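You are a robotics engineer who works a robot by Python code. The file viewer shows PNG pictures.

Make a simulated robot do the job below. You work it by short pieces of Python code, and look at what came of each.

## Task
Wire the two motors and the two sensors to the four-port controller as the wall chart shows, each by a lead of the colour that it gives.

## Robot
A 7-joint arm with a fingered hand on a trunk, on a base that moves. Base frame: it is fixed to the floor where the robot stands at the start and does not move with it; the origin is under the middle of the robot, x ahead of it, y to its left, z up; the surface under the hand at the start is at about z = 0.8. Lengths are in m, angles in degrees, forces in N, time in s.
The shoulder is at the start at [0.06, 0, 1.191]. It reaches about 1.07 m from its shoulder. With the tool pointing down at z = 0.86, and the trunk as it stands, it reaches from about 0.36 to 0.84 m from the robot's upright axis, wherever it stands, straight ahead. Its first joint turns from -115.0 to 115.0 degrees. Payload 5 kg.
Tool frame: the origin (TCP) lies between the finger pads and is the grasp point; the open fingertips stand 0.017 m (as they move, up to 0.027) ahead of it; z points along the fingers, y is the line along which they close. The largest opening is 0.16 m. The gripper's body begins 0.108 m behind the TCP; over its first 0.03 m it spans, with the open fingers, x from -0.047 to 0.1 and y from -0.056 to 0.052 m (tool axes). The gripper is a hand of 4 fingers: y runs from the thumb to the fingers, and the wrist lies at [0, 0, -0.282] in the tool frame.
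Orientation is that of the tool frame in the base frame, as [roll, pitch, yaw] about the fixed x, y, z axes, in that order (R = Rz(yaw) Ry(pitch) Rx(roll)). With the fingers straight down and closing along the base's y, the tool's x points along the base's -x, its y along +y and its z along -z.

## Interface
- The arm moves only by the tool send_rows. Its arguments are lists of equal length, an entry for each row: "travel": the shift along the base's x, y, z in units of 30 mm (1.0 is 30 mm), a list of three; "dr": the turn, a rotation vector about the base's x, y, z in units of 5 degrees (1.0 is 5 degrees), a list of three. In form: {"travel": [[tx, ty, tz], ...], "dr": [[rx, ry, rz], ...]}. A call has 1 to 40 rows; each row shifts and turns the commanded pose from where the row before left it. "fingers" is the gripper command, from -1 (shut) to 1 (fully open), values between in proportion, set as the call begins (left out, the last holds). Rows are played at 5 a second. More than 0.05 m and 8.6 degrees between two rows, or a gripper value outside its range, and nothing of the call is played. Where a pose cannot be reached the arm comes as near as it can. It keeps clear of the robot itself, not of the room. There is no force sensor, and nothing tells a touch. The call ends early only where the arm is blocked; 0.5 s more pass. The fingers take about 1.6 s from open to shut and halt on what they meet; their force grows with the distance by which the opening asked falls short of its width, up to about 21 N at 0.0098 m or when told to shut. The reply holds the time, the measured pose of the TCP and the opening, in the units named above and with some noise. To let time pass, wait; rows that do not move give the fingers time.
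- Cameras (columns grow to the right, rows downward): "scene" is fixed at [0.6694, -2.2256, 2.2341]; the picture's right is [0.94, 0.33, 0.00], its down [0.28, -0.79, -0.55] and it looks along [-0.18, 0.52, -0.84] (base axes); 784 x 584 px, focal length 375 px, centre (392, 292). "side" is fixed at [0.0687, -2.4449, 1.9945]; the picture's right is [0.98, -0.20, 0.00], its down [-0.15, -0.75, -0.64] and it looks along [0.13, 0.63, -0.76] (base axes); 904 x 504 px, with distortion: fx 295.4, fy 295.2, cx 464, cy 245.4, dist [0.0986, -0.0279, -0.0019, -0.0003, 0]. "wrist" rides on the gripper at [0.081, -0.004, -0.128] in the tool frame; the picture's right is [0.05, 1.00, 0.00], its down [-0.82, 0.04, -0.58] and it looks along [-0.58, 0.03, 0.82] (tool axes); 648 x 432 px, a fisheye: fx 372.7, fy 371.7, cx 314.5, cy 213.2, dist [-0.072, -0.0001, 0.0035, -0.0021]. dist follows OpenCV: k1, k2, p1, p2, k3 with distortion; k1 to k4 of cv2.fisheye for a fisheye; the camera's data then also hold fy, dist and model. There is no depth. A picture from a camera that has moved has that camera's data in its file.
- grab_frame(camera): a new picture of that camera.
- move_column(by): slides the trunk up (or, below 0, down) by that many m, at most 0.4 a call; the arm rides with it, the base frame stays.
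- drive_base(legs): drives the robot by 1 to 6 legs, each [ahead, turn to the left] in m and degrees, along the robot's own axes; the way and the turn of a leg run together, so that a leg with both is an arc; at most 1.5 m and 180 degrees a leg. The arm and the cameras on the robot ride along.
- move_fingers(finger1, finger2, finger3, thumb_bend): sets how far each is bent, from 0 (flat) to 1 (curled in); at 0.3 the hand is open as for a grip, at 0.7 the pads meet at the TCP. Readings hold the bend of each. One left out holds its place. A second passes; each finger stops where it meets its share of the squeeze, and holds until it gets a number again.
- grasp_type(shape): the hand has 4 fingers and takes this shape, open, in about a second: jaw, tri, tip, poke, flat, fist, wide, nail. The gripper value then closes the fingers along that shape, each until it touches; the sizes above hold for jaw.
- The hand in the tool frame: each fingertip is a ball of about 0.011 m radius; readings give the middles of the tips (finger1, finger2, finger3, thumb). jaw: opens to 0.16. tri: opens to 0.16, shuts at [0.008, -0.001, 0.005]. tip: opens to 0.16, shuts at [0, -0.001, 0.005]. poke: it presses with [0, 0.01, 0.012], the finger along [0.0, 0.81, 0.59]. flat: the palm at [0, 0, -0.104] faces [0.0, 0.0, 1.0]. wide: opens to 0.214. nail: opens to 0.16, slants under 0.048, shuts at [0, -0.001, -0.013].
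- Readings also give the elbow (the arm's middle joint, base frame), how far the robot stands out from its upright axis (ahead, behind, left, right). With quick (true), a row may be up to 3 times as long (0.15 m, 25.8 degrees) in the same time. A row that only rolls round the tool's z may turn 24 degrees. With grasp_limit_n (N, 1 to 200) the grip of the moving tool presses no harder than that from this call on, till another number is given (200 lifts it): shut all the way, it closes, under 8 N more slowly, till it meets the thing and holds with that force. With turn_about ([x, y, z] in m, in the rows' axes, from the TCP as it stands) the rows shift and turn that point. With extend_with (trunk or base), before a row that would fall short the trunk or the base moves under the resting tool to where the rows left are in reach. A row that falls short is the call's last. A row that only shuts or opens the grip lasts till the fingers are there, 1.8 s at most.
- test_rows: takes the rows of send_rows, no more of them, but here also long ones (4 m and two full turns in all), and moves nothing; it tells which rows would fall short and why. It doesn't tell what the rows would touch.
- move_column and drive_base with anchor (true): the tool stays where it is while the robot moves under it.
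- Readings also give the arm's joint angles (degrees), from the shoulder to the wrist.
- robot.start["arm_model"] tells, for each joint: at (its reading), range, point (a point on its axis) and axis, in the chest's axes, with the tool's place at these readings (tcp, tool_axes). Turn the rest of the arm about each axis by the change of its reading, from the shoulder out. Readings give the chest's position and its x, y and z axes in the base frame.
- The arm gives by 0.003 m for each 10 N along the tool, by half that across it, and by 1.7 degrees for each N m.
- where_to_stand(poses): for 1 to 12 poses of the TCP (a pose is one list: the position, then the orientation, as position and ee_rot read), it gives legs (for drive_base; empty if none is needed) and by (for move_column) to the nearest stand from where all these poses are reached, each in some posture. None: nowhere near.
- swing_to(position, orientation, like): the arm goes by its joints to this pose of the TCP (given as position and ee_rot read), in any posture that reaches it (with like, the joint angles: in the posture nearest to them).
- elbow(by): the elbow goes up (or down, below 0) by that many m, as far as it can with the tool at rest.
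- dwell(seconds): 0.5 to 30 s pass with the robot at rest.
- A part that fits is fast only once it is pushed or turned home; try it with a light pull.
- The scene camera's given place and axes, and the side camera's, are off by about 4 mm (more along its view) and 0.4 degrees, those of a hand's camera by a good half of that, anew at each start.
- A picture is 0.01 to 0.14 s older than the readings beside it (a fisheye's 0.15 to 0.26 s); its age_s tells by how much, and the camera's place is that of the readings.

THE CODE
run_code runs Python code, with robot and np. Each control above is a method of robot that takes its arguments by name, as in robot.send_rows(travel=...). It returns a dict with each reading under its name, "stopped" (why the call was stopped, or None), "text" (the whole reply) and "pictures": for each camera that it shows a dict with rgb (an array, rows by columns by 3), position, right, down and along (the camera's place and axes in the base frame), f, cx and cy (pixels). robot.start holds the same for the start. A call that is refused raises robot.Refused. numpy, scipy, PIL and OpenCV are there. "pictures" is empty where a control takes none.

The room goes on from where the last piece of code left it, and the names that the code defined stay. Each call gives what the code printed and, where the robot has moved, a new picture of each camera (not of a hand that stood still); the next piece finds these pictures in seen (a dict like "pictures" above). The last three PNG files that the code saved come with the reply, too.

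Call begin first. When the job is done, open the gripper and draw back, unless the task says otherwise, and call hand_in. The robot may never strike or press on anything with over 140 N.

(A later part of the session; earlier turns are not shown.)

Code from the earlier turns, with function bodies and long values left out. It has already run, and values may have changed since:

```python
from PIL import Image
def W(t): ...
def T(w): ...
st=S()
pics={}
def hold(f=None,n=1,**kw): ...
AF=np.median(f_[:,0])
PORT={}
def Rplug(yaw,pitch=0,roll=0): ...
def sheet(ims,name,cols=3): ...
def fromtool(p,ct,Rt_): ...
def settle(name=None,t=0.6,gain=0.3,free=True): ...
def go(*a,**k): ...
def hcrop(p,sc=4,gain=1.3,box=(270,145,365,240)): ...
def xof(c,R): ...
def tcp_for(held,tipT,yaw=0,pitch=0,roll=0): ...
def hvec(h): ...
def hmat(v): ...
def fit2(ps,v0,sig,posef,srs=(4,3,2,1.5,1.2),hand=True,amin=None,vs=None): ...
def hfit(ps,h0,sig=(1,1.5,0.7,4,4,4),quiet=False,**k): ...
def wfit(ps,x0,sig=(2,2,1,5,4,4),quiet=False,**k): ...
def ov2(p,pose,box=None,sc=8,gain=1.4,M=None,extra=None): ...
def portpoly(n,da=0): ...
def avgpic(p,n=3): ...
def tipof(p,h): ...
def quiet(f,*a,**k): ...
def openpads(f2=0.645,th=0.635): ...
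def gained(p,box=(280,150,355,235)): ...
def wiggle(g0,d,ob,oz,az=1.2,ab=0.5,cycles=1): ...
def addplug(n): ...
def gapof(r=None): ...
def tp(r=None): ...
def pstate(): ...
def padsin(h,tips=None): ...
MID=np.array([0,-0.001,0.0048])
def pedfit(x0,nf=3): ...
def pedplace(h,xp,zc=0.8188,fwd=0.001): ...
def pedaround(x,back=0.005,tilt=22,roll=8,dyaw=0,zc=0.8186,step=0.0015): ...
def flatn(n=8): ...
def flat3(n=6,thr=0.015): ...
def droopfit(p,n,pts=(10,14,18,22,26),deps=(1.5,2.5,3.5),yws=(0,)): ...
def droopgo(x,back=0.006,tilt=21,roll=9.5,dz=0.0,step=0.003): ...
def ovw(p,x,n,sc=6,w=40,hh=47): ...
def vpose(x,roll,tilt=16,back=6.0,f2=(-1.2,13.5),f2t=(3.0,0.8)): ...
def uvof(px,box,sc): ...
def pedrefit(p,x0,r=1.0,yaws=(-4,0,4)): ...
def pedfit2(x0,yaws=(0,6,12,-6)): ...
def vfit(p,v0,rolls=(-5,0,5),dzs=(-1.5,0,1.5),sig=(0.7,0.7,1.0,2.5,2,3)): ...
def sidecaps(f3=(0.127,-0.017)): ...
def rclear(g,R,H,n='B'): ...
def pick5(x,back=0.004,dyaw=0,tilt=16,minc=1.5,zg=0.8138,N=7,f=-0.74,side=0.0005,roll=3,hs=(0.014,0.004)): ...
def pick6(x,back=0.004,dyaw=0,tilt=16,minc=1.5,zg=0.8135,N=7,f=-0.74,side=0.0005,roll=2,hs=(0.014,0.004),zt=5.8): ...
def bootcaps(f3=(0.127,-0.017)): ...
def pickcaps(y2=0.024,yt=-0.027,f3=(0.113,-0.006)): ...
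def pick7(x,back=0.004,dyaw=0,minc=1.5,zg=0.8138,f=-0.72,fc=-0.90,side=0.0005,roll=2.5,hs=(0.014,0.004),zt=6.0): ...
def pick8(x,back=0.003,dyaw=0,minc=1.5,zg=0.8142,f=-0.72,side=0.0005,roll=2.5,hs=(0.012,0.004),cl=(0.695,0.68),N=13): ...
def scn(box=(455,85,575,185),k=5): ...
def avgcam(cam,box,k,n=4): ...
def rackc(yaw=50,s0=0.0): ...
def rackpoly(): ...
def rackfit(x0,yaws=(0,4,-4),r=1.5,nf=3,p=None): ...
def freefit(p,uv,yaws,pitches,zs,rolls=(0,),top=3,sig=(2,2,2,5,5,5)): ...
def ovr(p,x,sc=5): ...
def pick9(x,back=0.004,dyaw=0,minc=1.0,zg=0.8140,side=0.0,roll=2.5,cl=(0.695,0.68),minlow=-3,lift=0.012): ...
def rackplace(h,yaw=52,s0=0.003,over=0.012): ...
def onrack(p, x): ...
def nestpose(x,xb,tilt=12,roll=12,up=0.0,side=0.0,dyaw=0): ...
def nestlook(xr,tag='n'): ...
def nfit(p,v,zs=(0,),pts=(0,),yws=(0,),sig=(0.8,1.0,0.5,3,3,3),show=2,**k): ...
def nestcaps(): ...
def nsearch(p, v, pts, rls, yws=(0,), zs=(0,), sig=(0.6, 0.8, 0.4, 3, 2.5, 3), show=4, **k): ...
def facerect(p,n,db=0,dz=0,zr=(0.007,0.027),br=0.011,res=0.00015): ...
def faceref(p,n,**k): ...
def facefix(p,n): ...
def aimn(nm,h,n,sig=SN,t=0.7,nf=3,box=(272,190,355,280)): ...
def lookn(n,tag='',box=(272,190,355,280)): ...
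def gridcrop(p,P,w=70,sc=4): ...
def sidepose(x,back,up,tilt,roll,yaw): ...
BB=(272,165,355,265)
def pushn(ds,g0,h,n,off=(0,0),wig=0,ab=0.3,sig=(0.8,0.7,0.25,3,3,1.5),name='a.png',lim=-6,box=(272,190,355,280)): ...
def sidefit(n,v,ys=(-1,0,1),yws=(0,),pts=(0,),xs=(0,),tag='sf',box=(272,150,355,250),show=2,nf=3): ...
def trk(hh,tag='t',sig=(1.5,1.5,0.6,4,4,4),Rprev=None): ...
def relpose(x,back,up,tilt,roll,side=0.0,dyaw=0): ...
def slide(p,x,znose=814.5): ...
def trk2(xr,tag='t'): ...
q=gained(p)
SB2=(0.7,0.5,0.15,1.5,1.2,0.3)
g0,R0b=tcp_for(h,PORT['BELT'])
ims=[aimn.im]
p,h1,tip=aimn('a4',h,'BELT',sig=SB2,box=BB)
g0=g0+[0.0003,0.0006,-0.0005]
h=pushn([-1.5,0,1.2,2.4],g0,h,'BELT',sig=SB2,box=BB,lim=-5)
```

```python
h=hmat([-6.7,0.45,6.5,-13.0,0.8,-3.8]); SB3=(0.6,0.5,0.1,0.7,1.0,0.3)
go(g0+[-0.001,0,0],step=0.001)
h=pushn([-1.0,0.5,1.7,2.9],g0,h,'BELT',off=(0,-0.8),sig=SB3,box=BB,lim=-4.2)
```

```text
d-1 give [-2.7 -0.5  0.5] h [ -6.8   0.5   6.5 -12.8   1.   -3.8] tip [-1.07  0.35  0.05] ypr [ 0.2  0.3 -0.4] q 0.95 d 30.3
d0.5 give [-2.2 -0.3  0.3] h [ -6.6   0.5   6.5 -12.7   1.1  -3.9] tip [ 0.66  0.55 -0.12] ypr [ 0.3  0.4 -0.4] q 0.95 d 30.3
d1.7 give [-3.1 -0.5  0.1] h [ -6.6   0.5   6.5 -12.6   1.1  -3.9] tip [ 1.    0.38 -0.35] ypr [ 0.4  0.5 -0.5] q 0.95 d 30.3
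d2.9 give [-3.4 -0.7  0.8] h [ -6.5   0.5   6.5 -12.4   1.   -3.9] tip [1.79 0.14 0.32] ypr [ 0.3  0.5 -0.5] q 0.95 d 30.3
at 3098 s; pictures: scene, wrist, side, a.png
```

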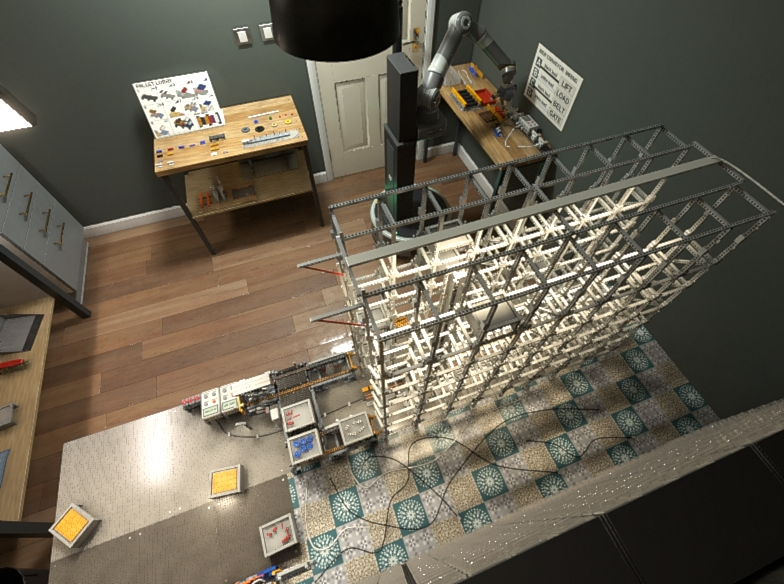

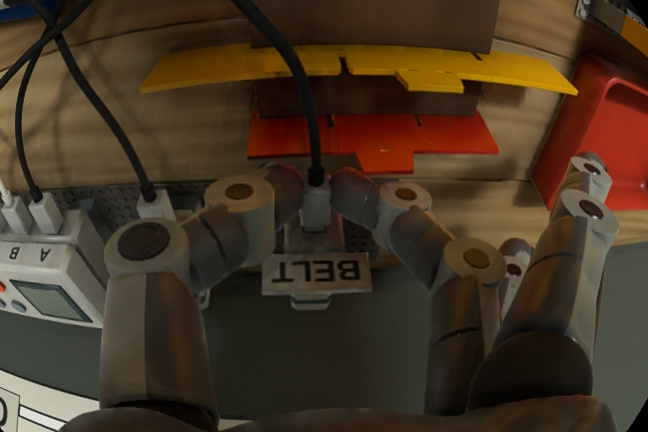

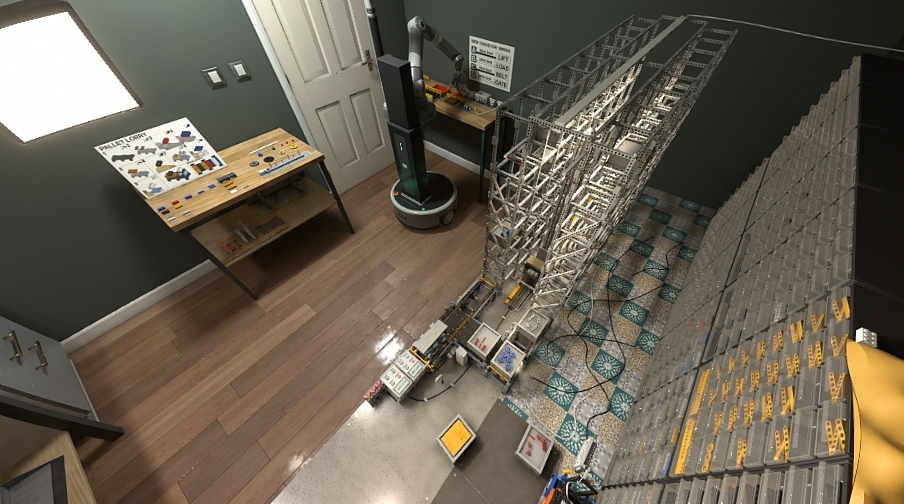

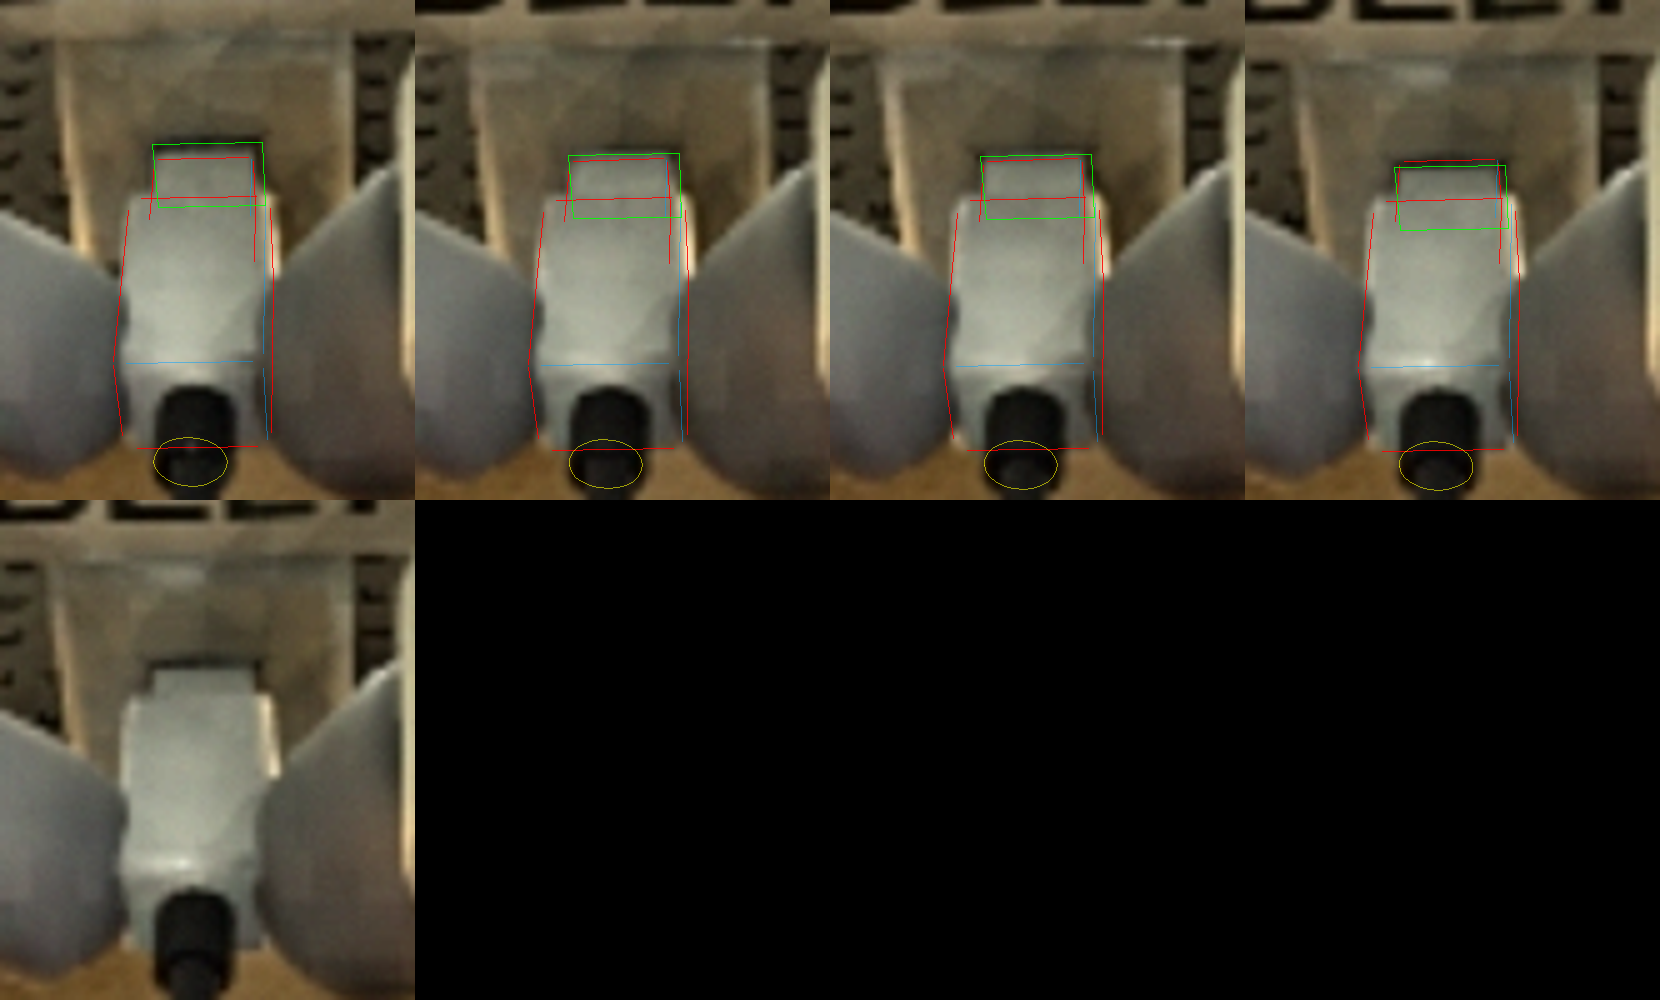

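```python
h=pushn([3.6,4.4,5.2],g0,h,'BELT',off=(0,-0.9),wig=1.0,sig=SB3,box=BB,lim=-4.4)
print(gapof(),*padsin(h))
```

```text
d3.6 give [-3.7 -0.4  0. ] h [ -6.4   0.6   6.5 -12.3   1.8  -4. ] tip [ 2.12  0.7  -0.43] ypr [ 1.   0.8 -0.7] q 0.95 d 30.3
d4.4 give [-3.2 -0.1 -0. ] h [ -6.2   0.6   6.5 -12.3   2.1  -3.9] tip [ 3.2   1.22 -0.58] ypr [ 1.4  0.7 -0.6] q 0.96 d 30.3
d5.2 give [-3.9 -0.3 -0.5] h [ -6.1   0.7   6.5 -12.4   2.5  -3.9] tip [ 3.3   1.29 -1.07] ypr [ 1.9  0.7 -0.6] q 0.94 d 30.3
6.2 [-4.6 14.5  0.1] [ -7.1 -15.7   0.4]
at 3105 s; pictures: scene, wrist, side, a.png
```

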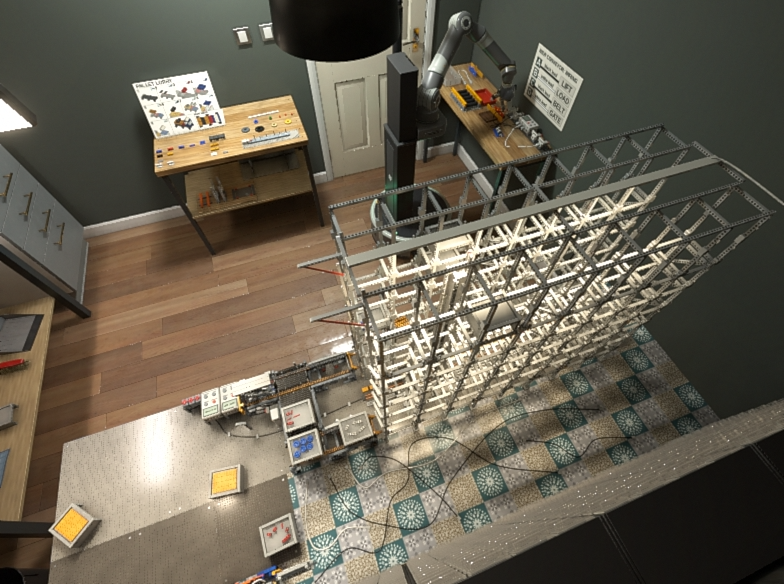

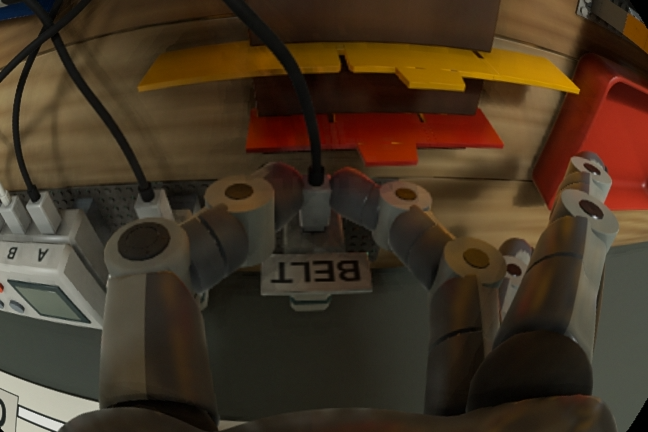

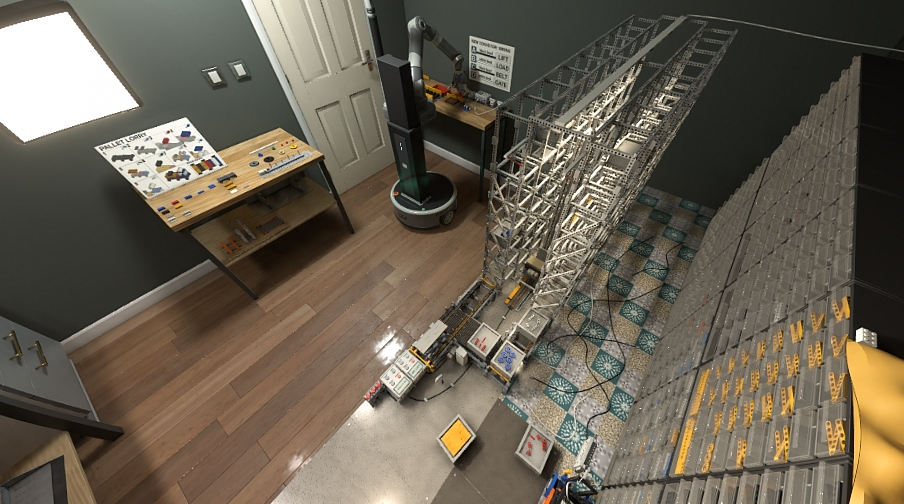

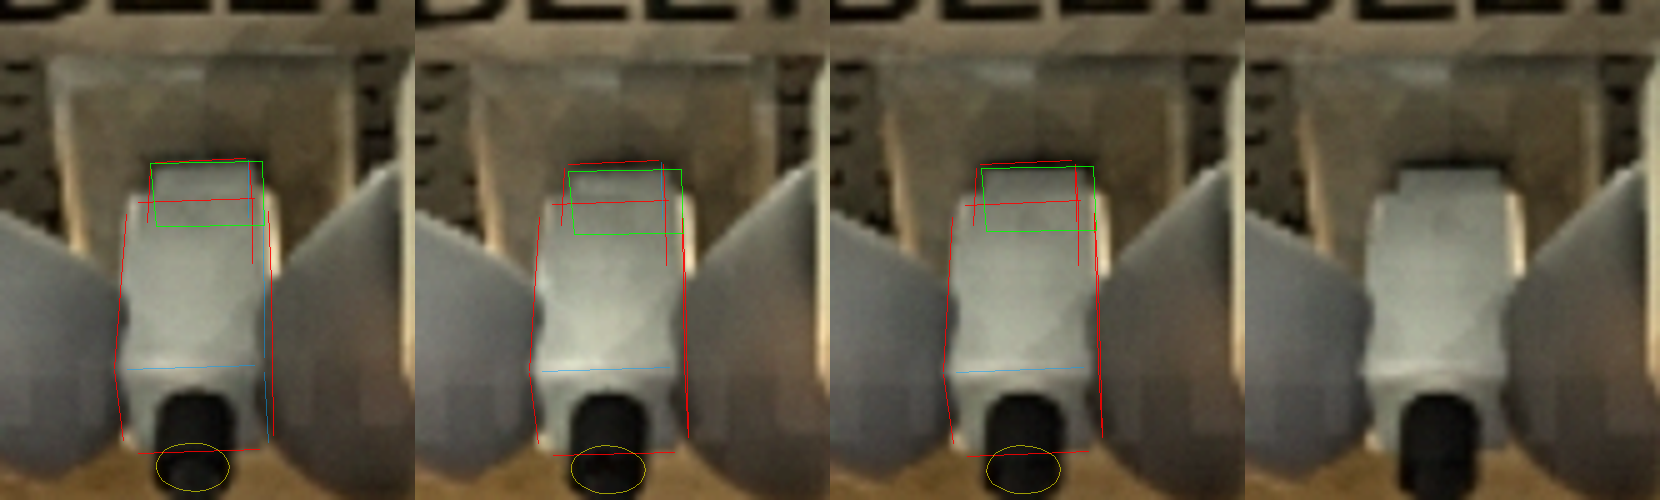

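```python
h=sidefit('BELT',[-6.3,0.4,6.5,-11,0.3,-3.8],ys=(0,),pts=(-1,1.5),yws=(0,),box=BB,show=2); im0=sidefit.im
ims=[im0]
for d in (5.8,6.6):
    wiggle(g0,d,0,-0.2,az=1.1,ab=0.3)
    h=sidefit('BELT',np.r_[hvec(h)[0],0.4,6.5,hvec(h)[3],0.3,-3.8],ys=(0,),pts=(-1,1.5),yws=(0,),box=BB,show=1); ims.append(sidefit.im)
    if sidefit.p['give'][0]<-4.5: break
sheet(ims+[sidefit.raw],'a.png',4)
```

```text
60 h [-6.8  0.5  6.4 -9.   1.1 -4.3] tip [3.9 0.5 0.2] ypr [ 0.3  4.  -1. ] [-5.6 14.6  0.4] [ -7.2 -15.7   0.5] give [-3.8 -0.3 -0.5]
 58 h [-7.   0.4  6.4 -7.4  0.5 -4.7] tip [4.1 0.2 0.8] ypr [-0.4  5.6 -1.3] [-6.  14.7  0.6] [ -7.2 -15.6   0.5] give [-3.8 -0.3 -0.5]
 76 h [-7.4  0.2  6.4 -6.2 -0.2 -4.4] tip [4.7 0.1 2.7] ypr [-1.3  6.7 -0.9] [-6.6 14.8  0.6] [ -7.4 -15.5   0.7] give [-4.1  0.2  0.2]
 75 h [-7.4  0.5  6.4 -5.9  0.6 -4.6] tip [ 4.2 -0.1  3.5] ypr [-0.4  7.  -1.3] [-6.4 14.6  0.7] [ -7.6 -15.7   0.7] give [-5.4 -0.6  1. ]
at 3112 s; pictures: scene, wrist, side, a.png
```

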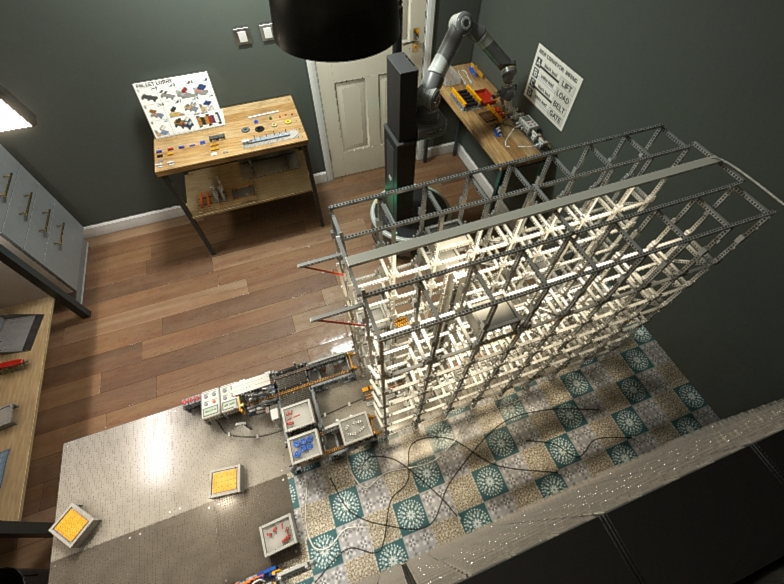

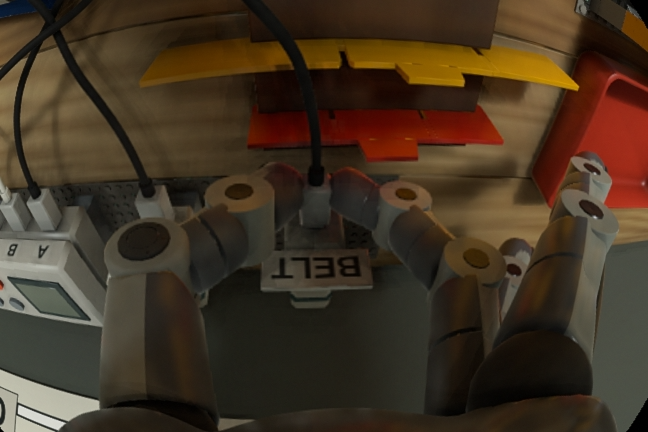

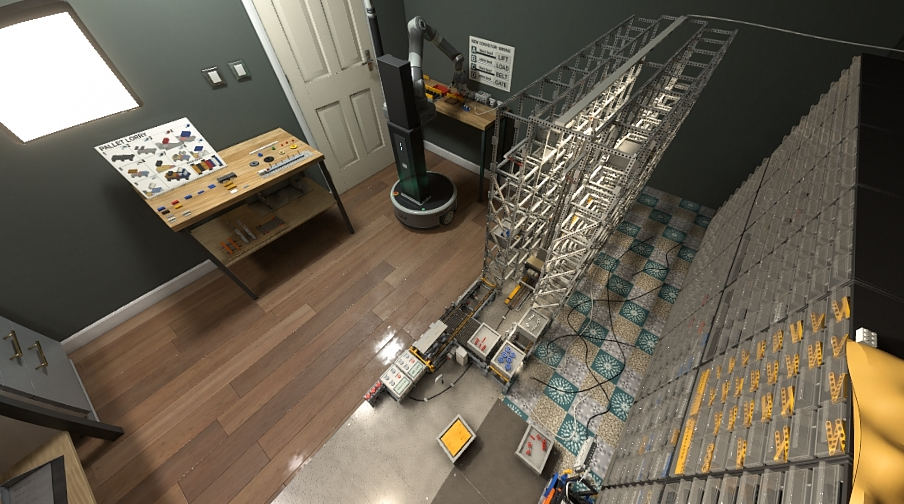

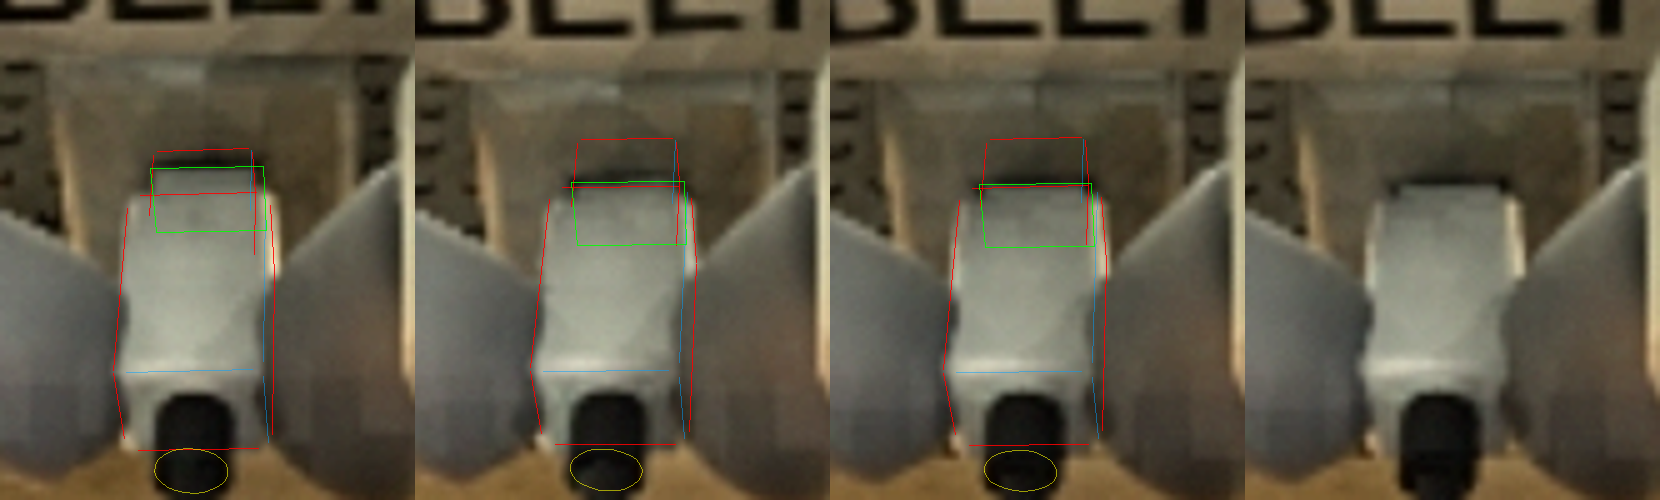

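```python
pivB=np.array([0,-0.001,0.0048])
def lookB(n='BELT',tag='',box=BB):
    p=avgpic(quiet(settle,'lb',gain=0,t=0.6),3); facefix(p,n); p['give']=T(p['tcp']-st.p)*1000
    mid=(T(p['tcp']+p['Rt']@MID)-PORT[n])*1000; q=gained(p)
    # plug on the port axis, depth free
    best=[]
    for dep in np.arange(2,9,1.0):
        xx=wfit([q],[(AF-0.01895)*1000+dep,PORT[n][1]*1000,PORT[n][2]*1000,0,0,0],sig=(0.7,0.3,0.15,1,1,0.3),quiet=True,srs=(1.5,1.2,1.2),amin=AF-0.0015); best.append((fit2.n/(fit2.med+0.2),xx))
    best.sort(key=lambda r:-r[0]); xx=best[0][1]
    print(tag,'give',np.round(p['give'],1),'mid',np.round(mid,1),'depth',[(round(s),round(x_[0]-(AF-0.01895)*1000,1)) for s,x_ in best[:3]],np.round(xx[3:],1),gapof())
    lookB.im=ov2(q,(W(xx[:3]/1000),Rplug(*xx[3:])),box=box,sc=5,gain=1.0,extra=[portpoly(n)]); lookB.raw=hcrop(q,5,1.0,box); return p
p=lookB(); ims=[lookB.im,lookB.raw]
wiggle(g0,6.6,0,-0.7,az=1.4,ab=0.5,cycles=2)
p=lookB(); ims+=[lookB.im,lookB.raw]; sheet(ims,'a.png',4)
```

```text
 give [-5.4 -0.6  1. ] mid [-22.2  -1.3   1. ] depth [(57, np.float64(6.6)), (47, np.float64(5.3)), (45, np.float64(3.9))] [-0.4 -0.  -0.1] 6.2
 give [-4.7 -0.6  0.2] mid [-21.4  -1.3  -0.3] depth [(44, np.float64(6.3)), (42, np.float64(5.0)), (41, np.float64(7.6))] [ 0.3  0.4 -0.1] 6.2
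at 3119 s; pictures: scene, wrist, side, a.png
```

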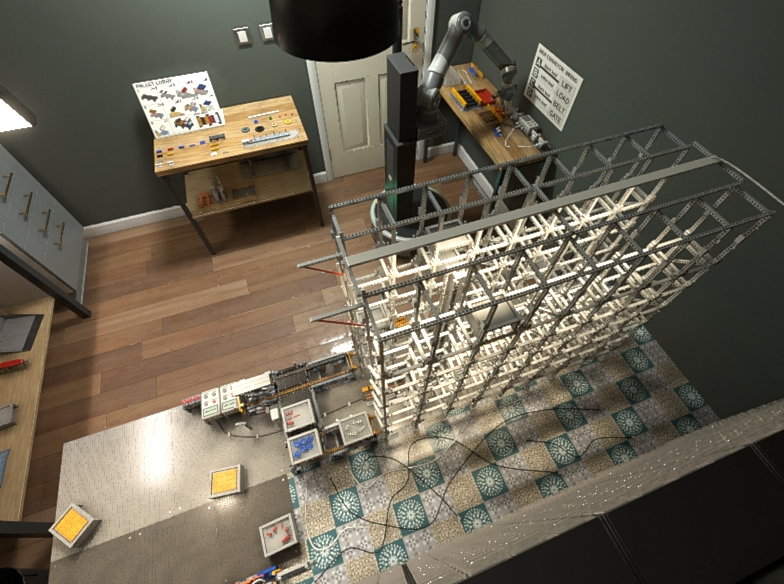

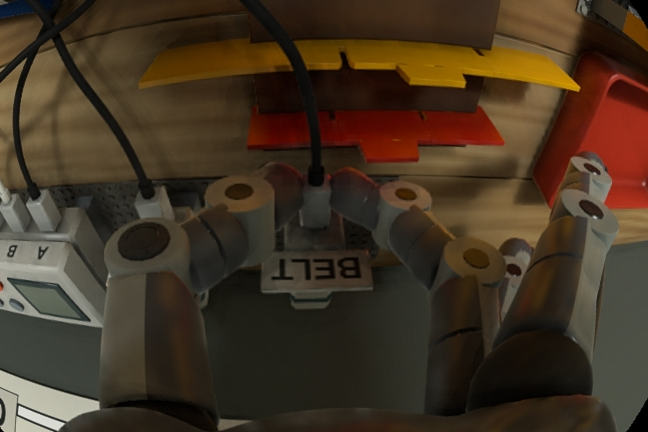

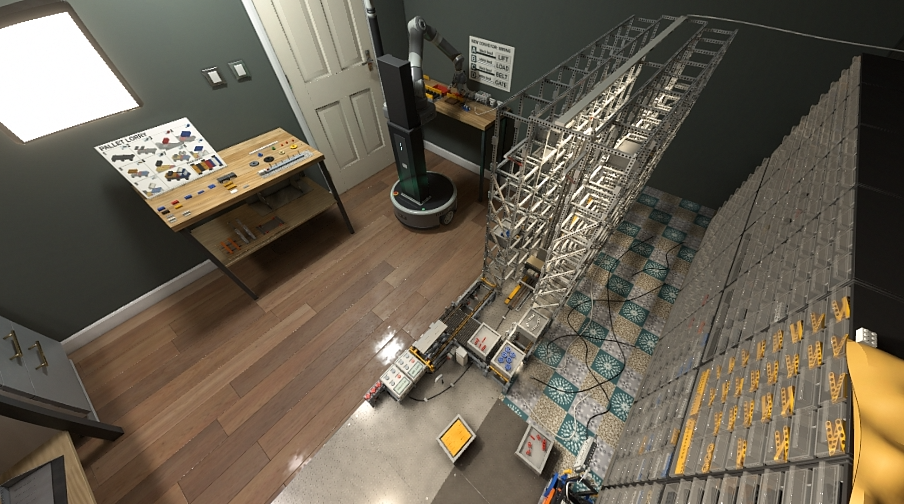

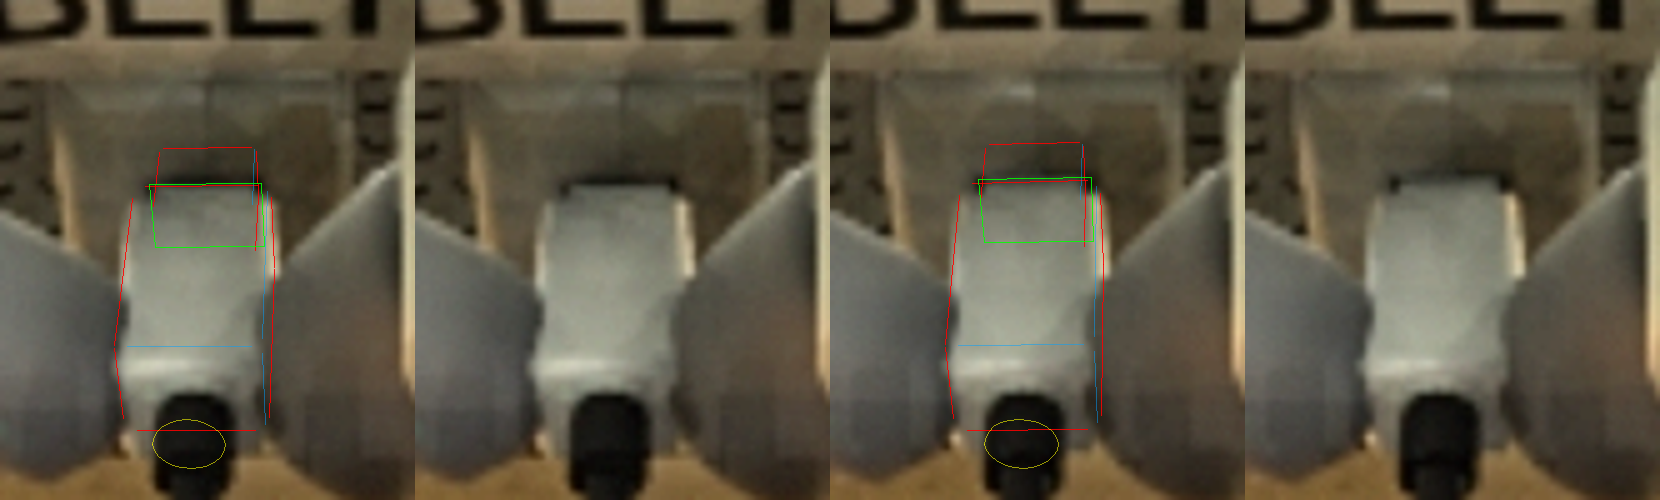

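```python
def boottop(q):
    I=q['rgb'][165:200,313:320].astype(float).mean((1,2)); # rows from boot (dark) to plug (bright)
    lo=I[8:14].min(); hi=np.median(I[24:33]); th=lo+0.4*(hi-lo)
    k=10+np.argmax(I[10:]>th); return round(165+k-1+(th-I[k-1])/(I[k]-I[k-1]),2)
print([boottop(pics[k]) for k in ('a4','d-1','d2.9','d5.2','lb')])
def lookC(n='BELT',tag='',box=BB):
    p=avgpic(quiet(settle,'lb',gain=0,t=0.6),2); facefix(p,n); p['give']=T(p['tcp']-st.p)*1000
    mid=(T(p['tcp']+p['Rt']@MID)-PORT[n])*1000; q=gained(p); p['mid']=mid
    print(tag,'give',np.round(p['give'],1),'mid',np.round(mid,1),'boot',boottop(p),gapof(),'q %.2f'%facefix.q)
    lookC.im=ov2(q,(W(np.r_[0.59545,PORT[n][1:]]),Rplug(0)),box=box,sc=5,gain=1.0); lookC.raw=hcrop(q,5,1.0,box); return p
ims=[]
for d in (7.3,8.0,8.7):
    wiggle(g0,d,0.3,-0.6,az=1.4,ab=0.6,cycles=2); p=lookC(tag=d); ims.append(lookC.raw)
    if p['give'][0]<-5.6: break
sheet(ims+[lookC.im],'a.png',4)
```

```text
[np.float64(187.72), np.float64(187.37), np.float64(186.55), np.float64(185.95), np.float64(185.92)]
7.3 give [-4.8 -0.7 -0.2] mid [-20.8  -1.   -0.5] boot 185.7 6.2 q 0.95
8.0 give [-3.8 -0.9 -0.4] mid [-19.1  -1.3  -0.7] boot 185.18 6.2 q 0.94
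8.7 give [-3.5 -1.2 -0.6] mid [-18.2  -1.6  -0.9] boot 185.08 6.2 q 0.96
at 3137 s; pictures: scene, wrist, side, a.png
```

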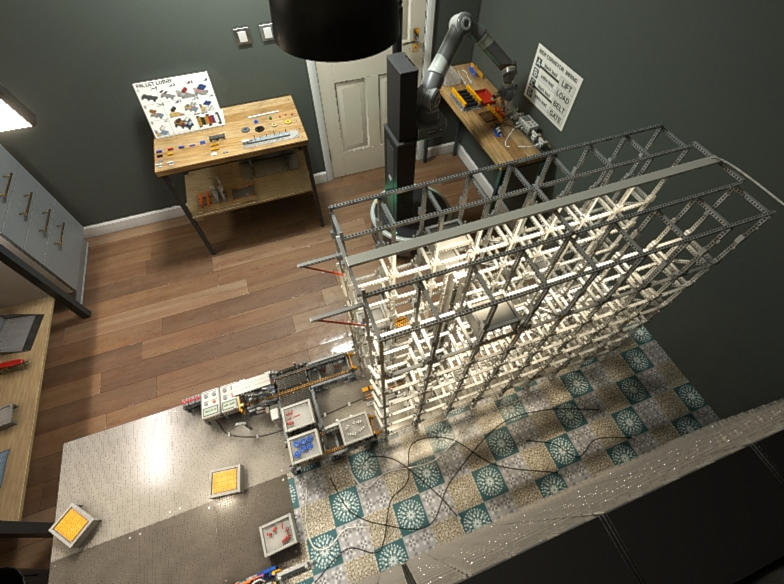

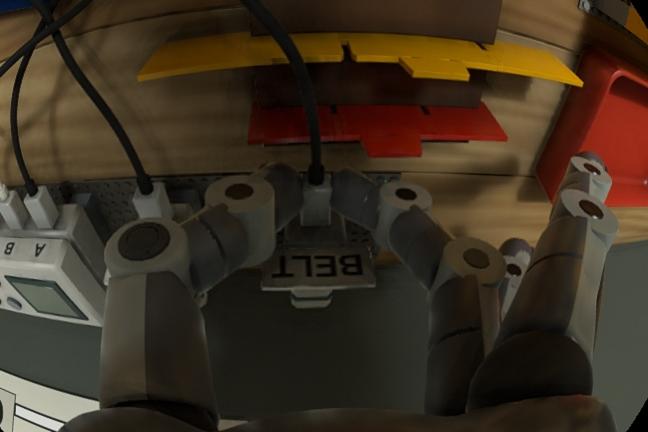

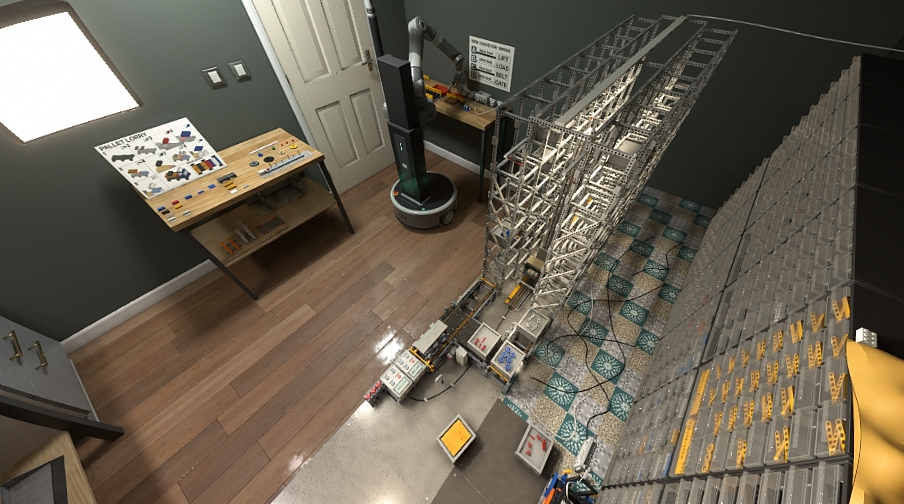

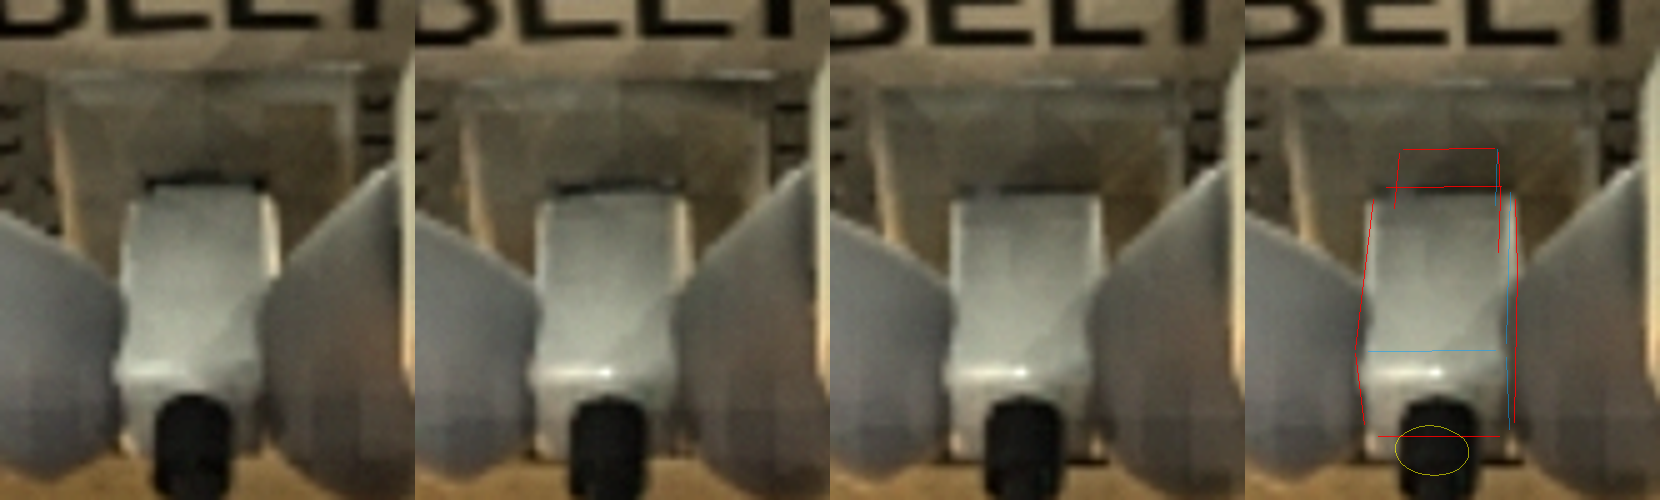

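```python
ims=[]
for d in (9.5,10.3,11.0):
    wiggle(g0,d,0.6,0.0,az=1.3,ab=0.5,cycles=2); p=lookC(tag=d); ims.append(lookC.im)
    if p['give'][0]<-5.0: break
sheet(ims+[lookC.raw],'a.png',4)
```

```text
9.5 give [-2.9 -1.4 -0.3] mid [-16.7  -1.5   0. ] boot 184.73 6.2 q 0.95
10.3 give [-3.2 -1.2  0.2] mid [-16.3  -1.3   0.4] boot 184.64 6.2 q 0.95
11.0 give [-3.4 -1.2 -0.2] mid [-15.7  -1.3   0.1] boot 184.2 6.2 q 0.95
at 3152 s; pictures: scene, wrist, side, a.png
```

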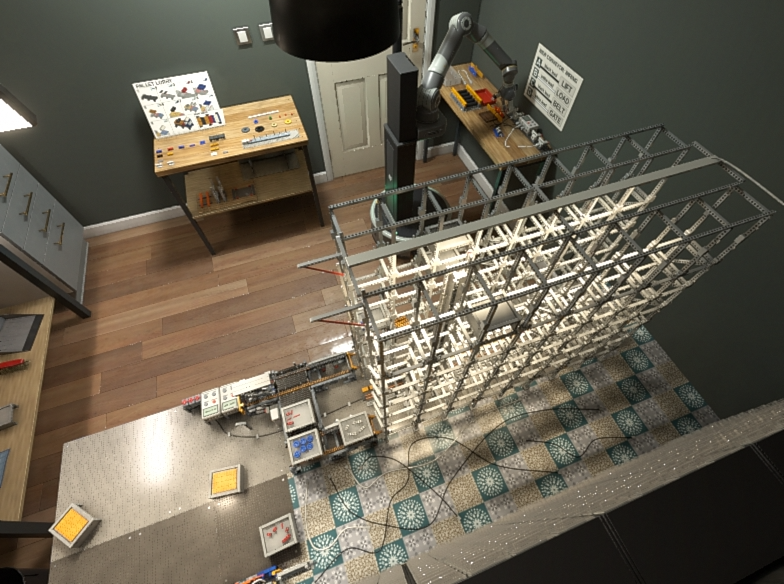

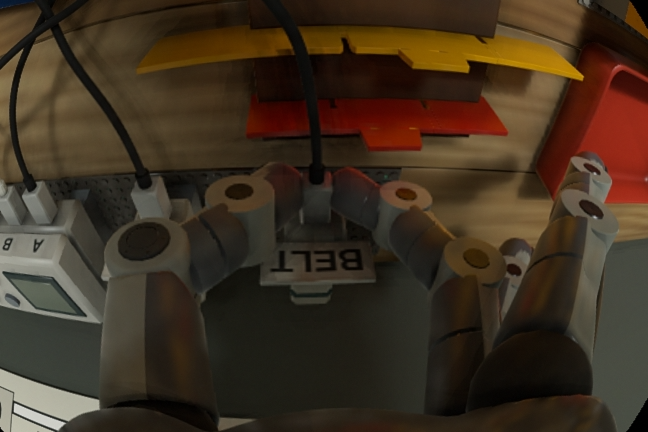

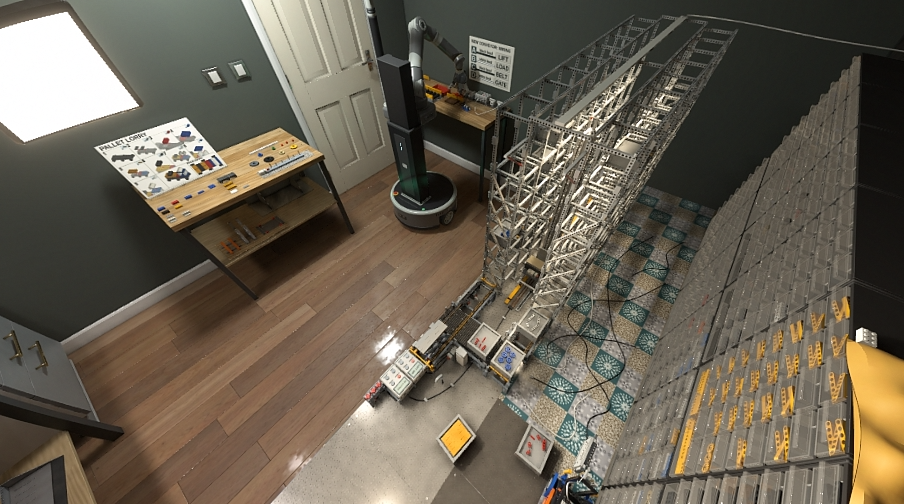

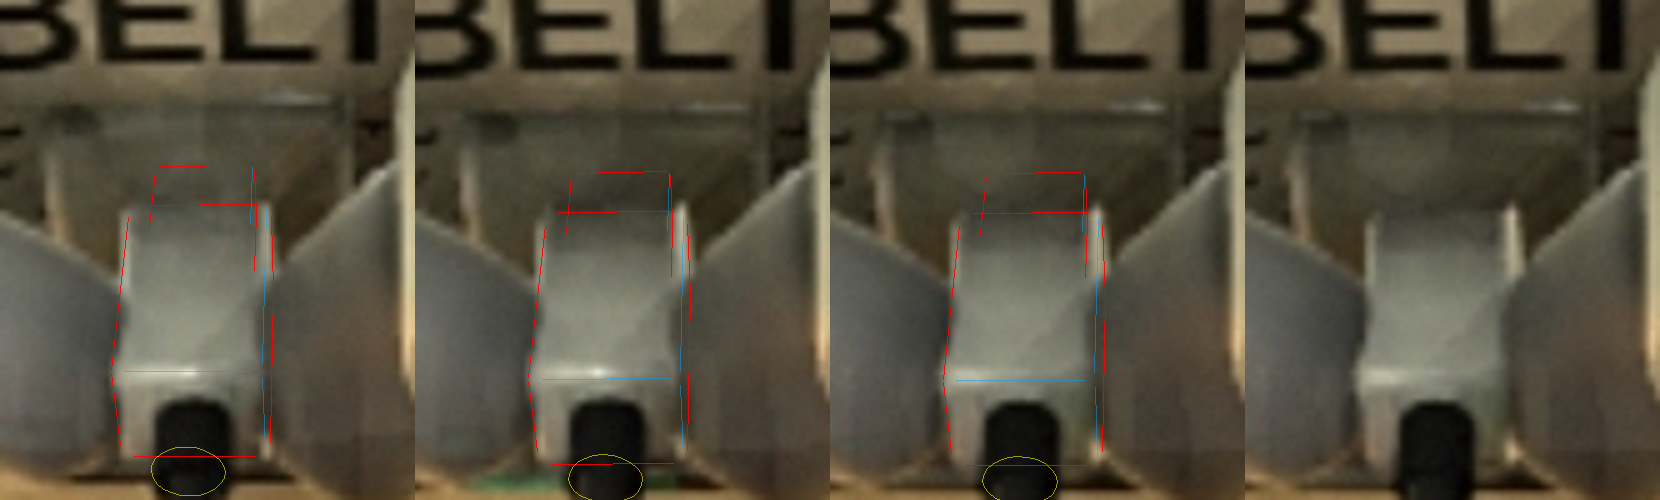

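```python
ims=[]
for d in (12.2,10.0,8.9,11.5,10.2):
    go(g0+np.array([d,0.6,0.0])/1000,step=0.0007); p=lookC(tag=d); ims.append(lookC.im)
sheet(ims,'a.png',5)
```

```text
12.2 give [-3.9 -1.3  0. ] mid [-15.1  -1.4   0.3] boot 182.55 6.2 q 0.95
10.0 give [-2.  -1.1  0. ] mid [-15.3  -1.2   0.3] boot 183.59 6.2 q 0.95
8.9 give [-1.  -1.3  0.1] mid [-15.4  -1.4   0.4] boot 183.83 6.2 q 0.95
11.5 give [-3.1 -1.2 -0. ] mid [-15.   -1.3   0.3] boot 182.62 6.2 q 0.96
10.2 give [-1.9 -1.2  0. ] mid [-15.1  -1.3   0.3] boot 182.8 6.2 q 0.96
at 3158 s; pictures: scene, wrist, side
```

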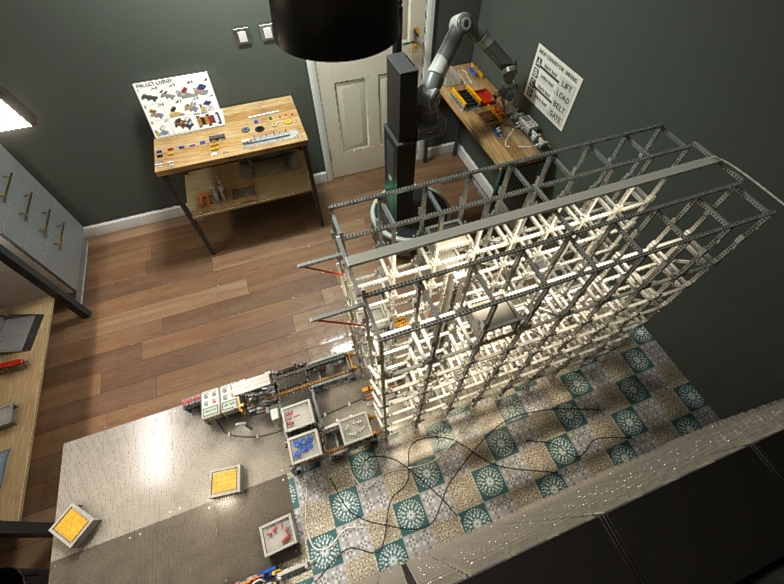

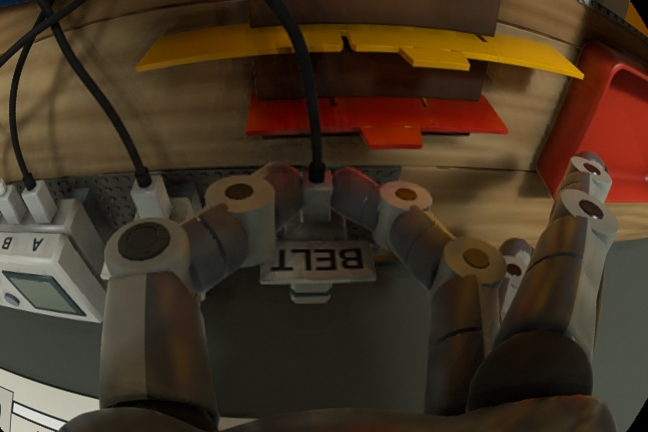

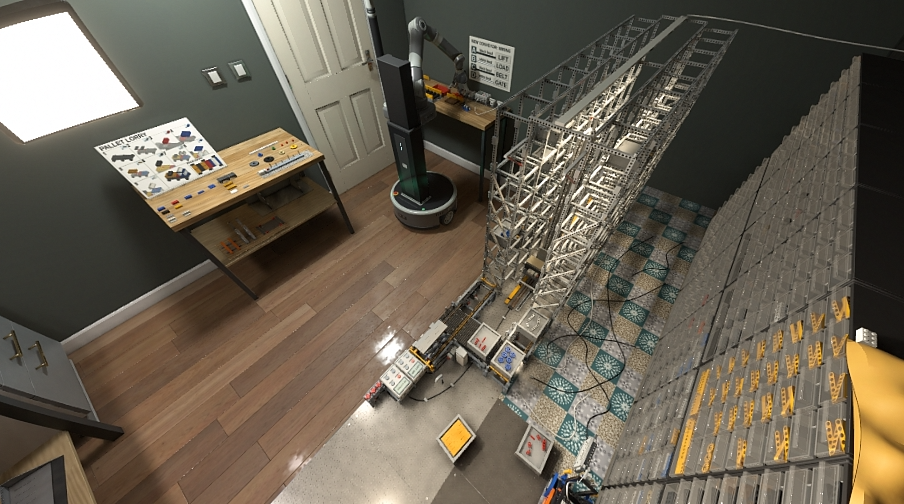

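```python
go(g0+np.array([10.6,0.0,0.0])/1000,step=0.0007)
hold(None,1,grasp_limit_n=200)
r=openpads(); print(tp())
p=lookC(tag='open'); ims=[lookC.im]
go(T(st.p)+[-0.002,0,0.012],step=0.003); go(T(st.p)+[-0.008,0,0.05],step=0.008)
addplug('BELT')
p=avgpic(settle('g',gain=0),2)
Image.fromarray(gained(p)['rgb']).rotate(180).resize((1296,864)).save('b.png'); sheet(ims,'a.png',1)
```

```text
f2 [23.4  6.4] th [-27.4   3.9] dist 50.9 ang 2.8 bend [0.0, 0.64, 0.0, 0.63]
open give [-0.3 -1.3 -0.1] mid [-13.1  -1.9   0.2] boot 179.56 26.8 q 0.96
g T [ 0.5825 -0.2226  0.9028] dev [ 0.2 -1.6 -0.2] rot [-0.3 -0.1 -0.4] f2 [0.0001, 0.0234, 0.0064] th [-0.0001, -0.0274, 0.0039] J [-43, 39, -48, 102, -121, -52, 80]
at 3165 s; pictures: scene, wrist, side, b.png, a.png
```

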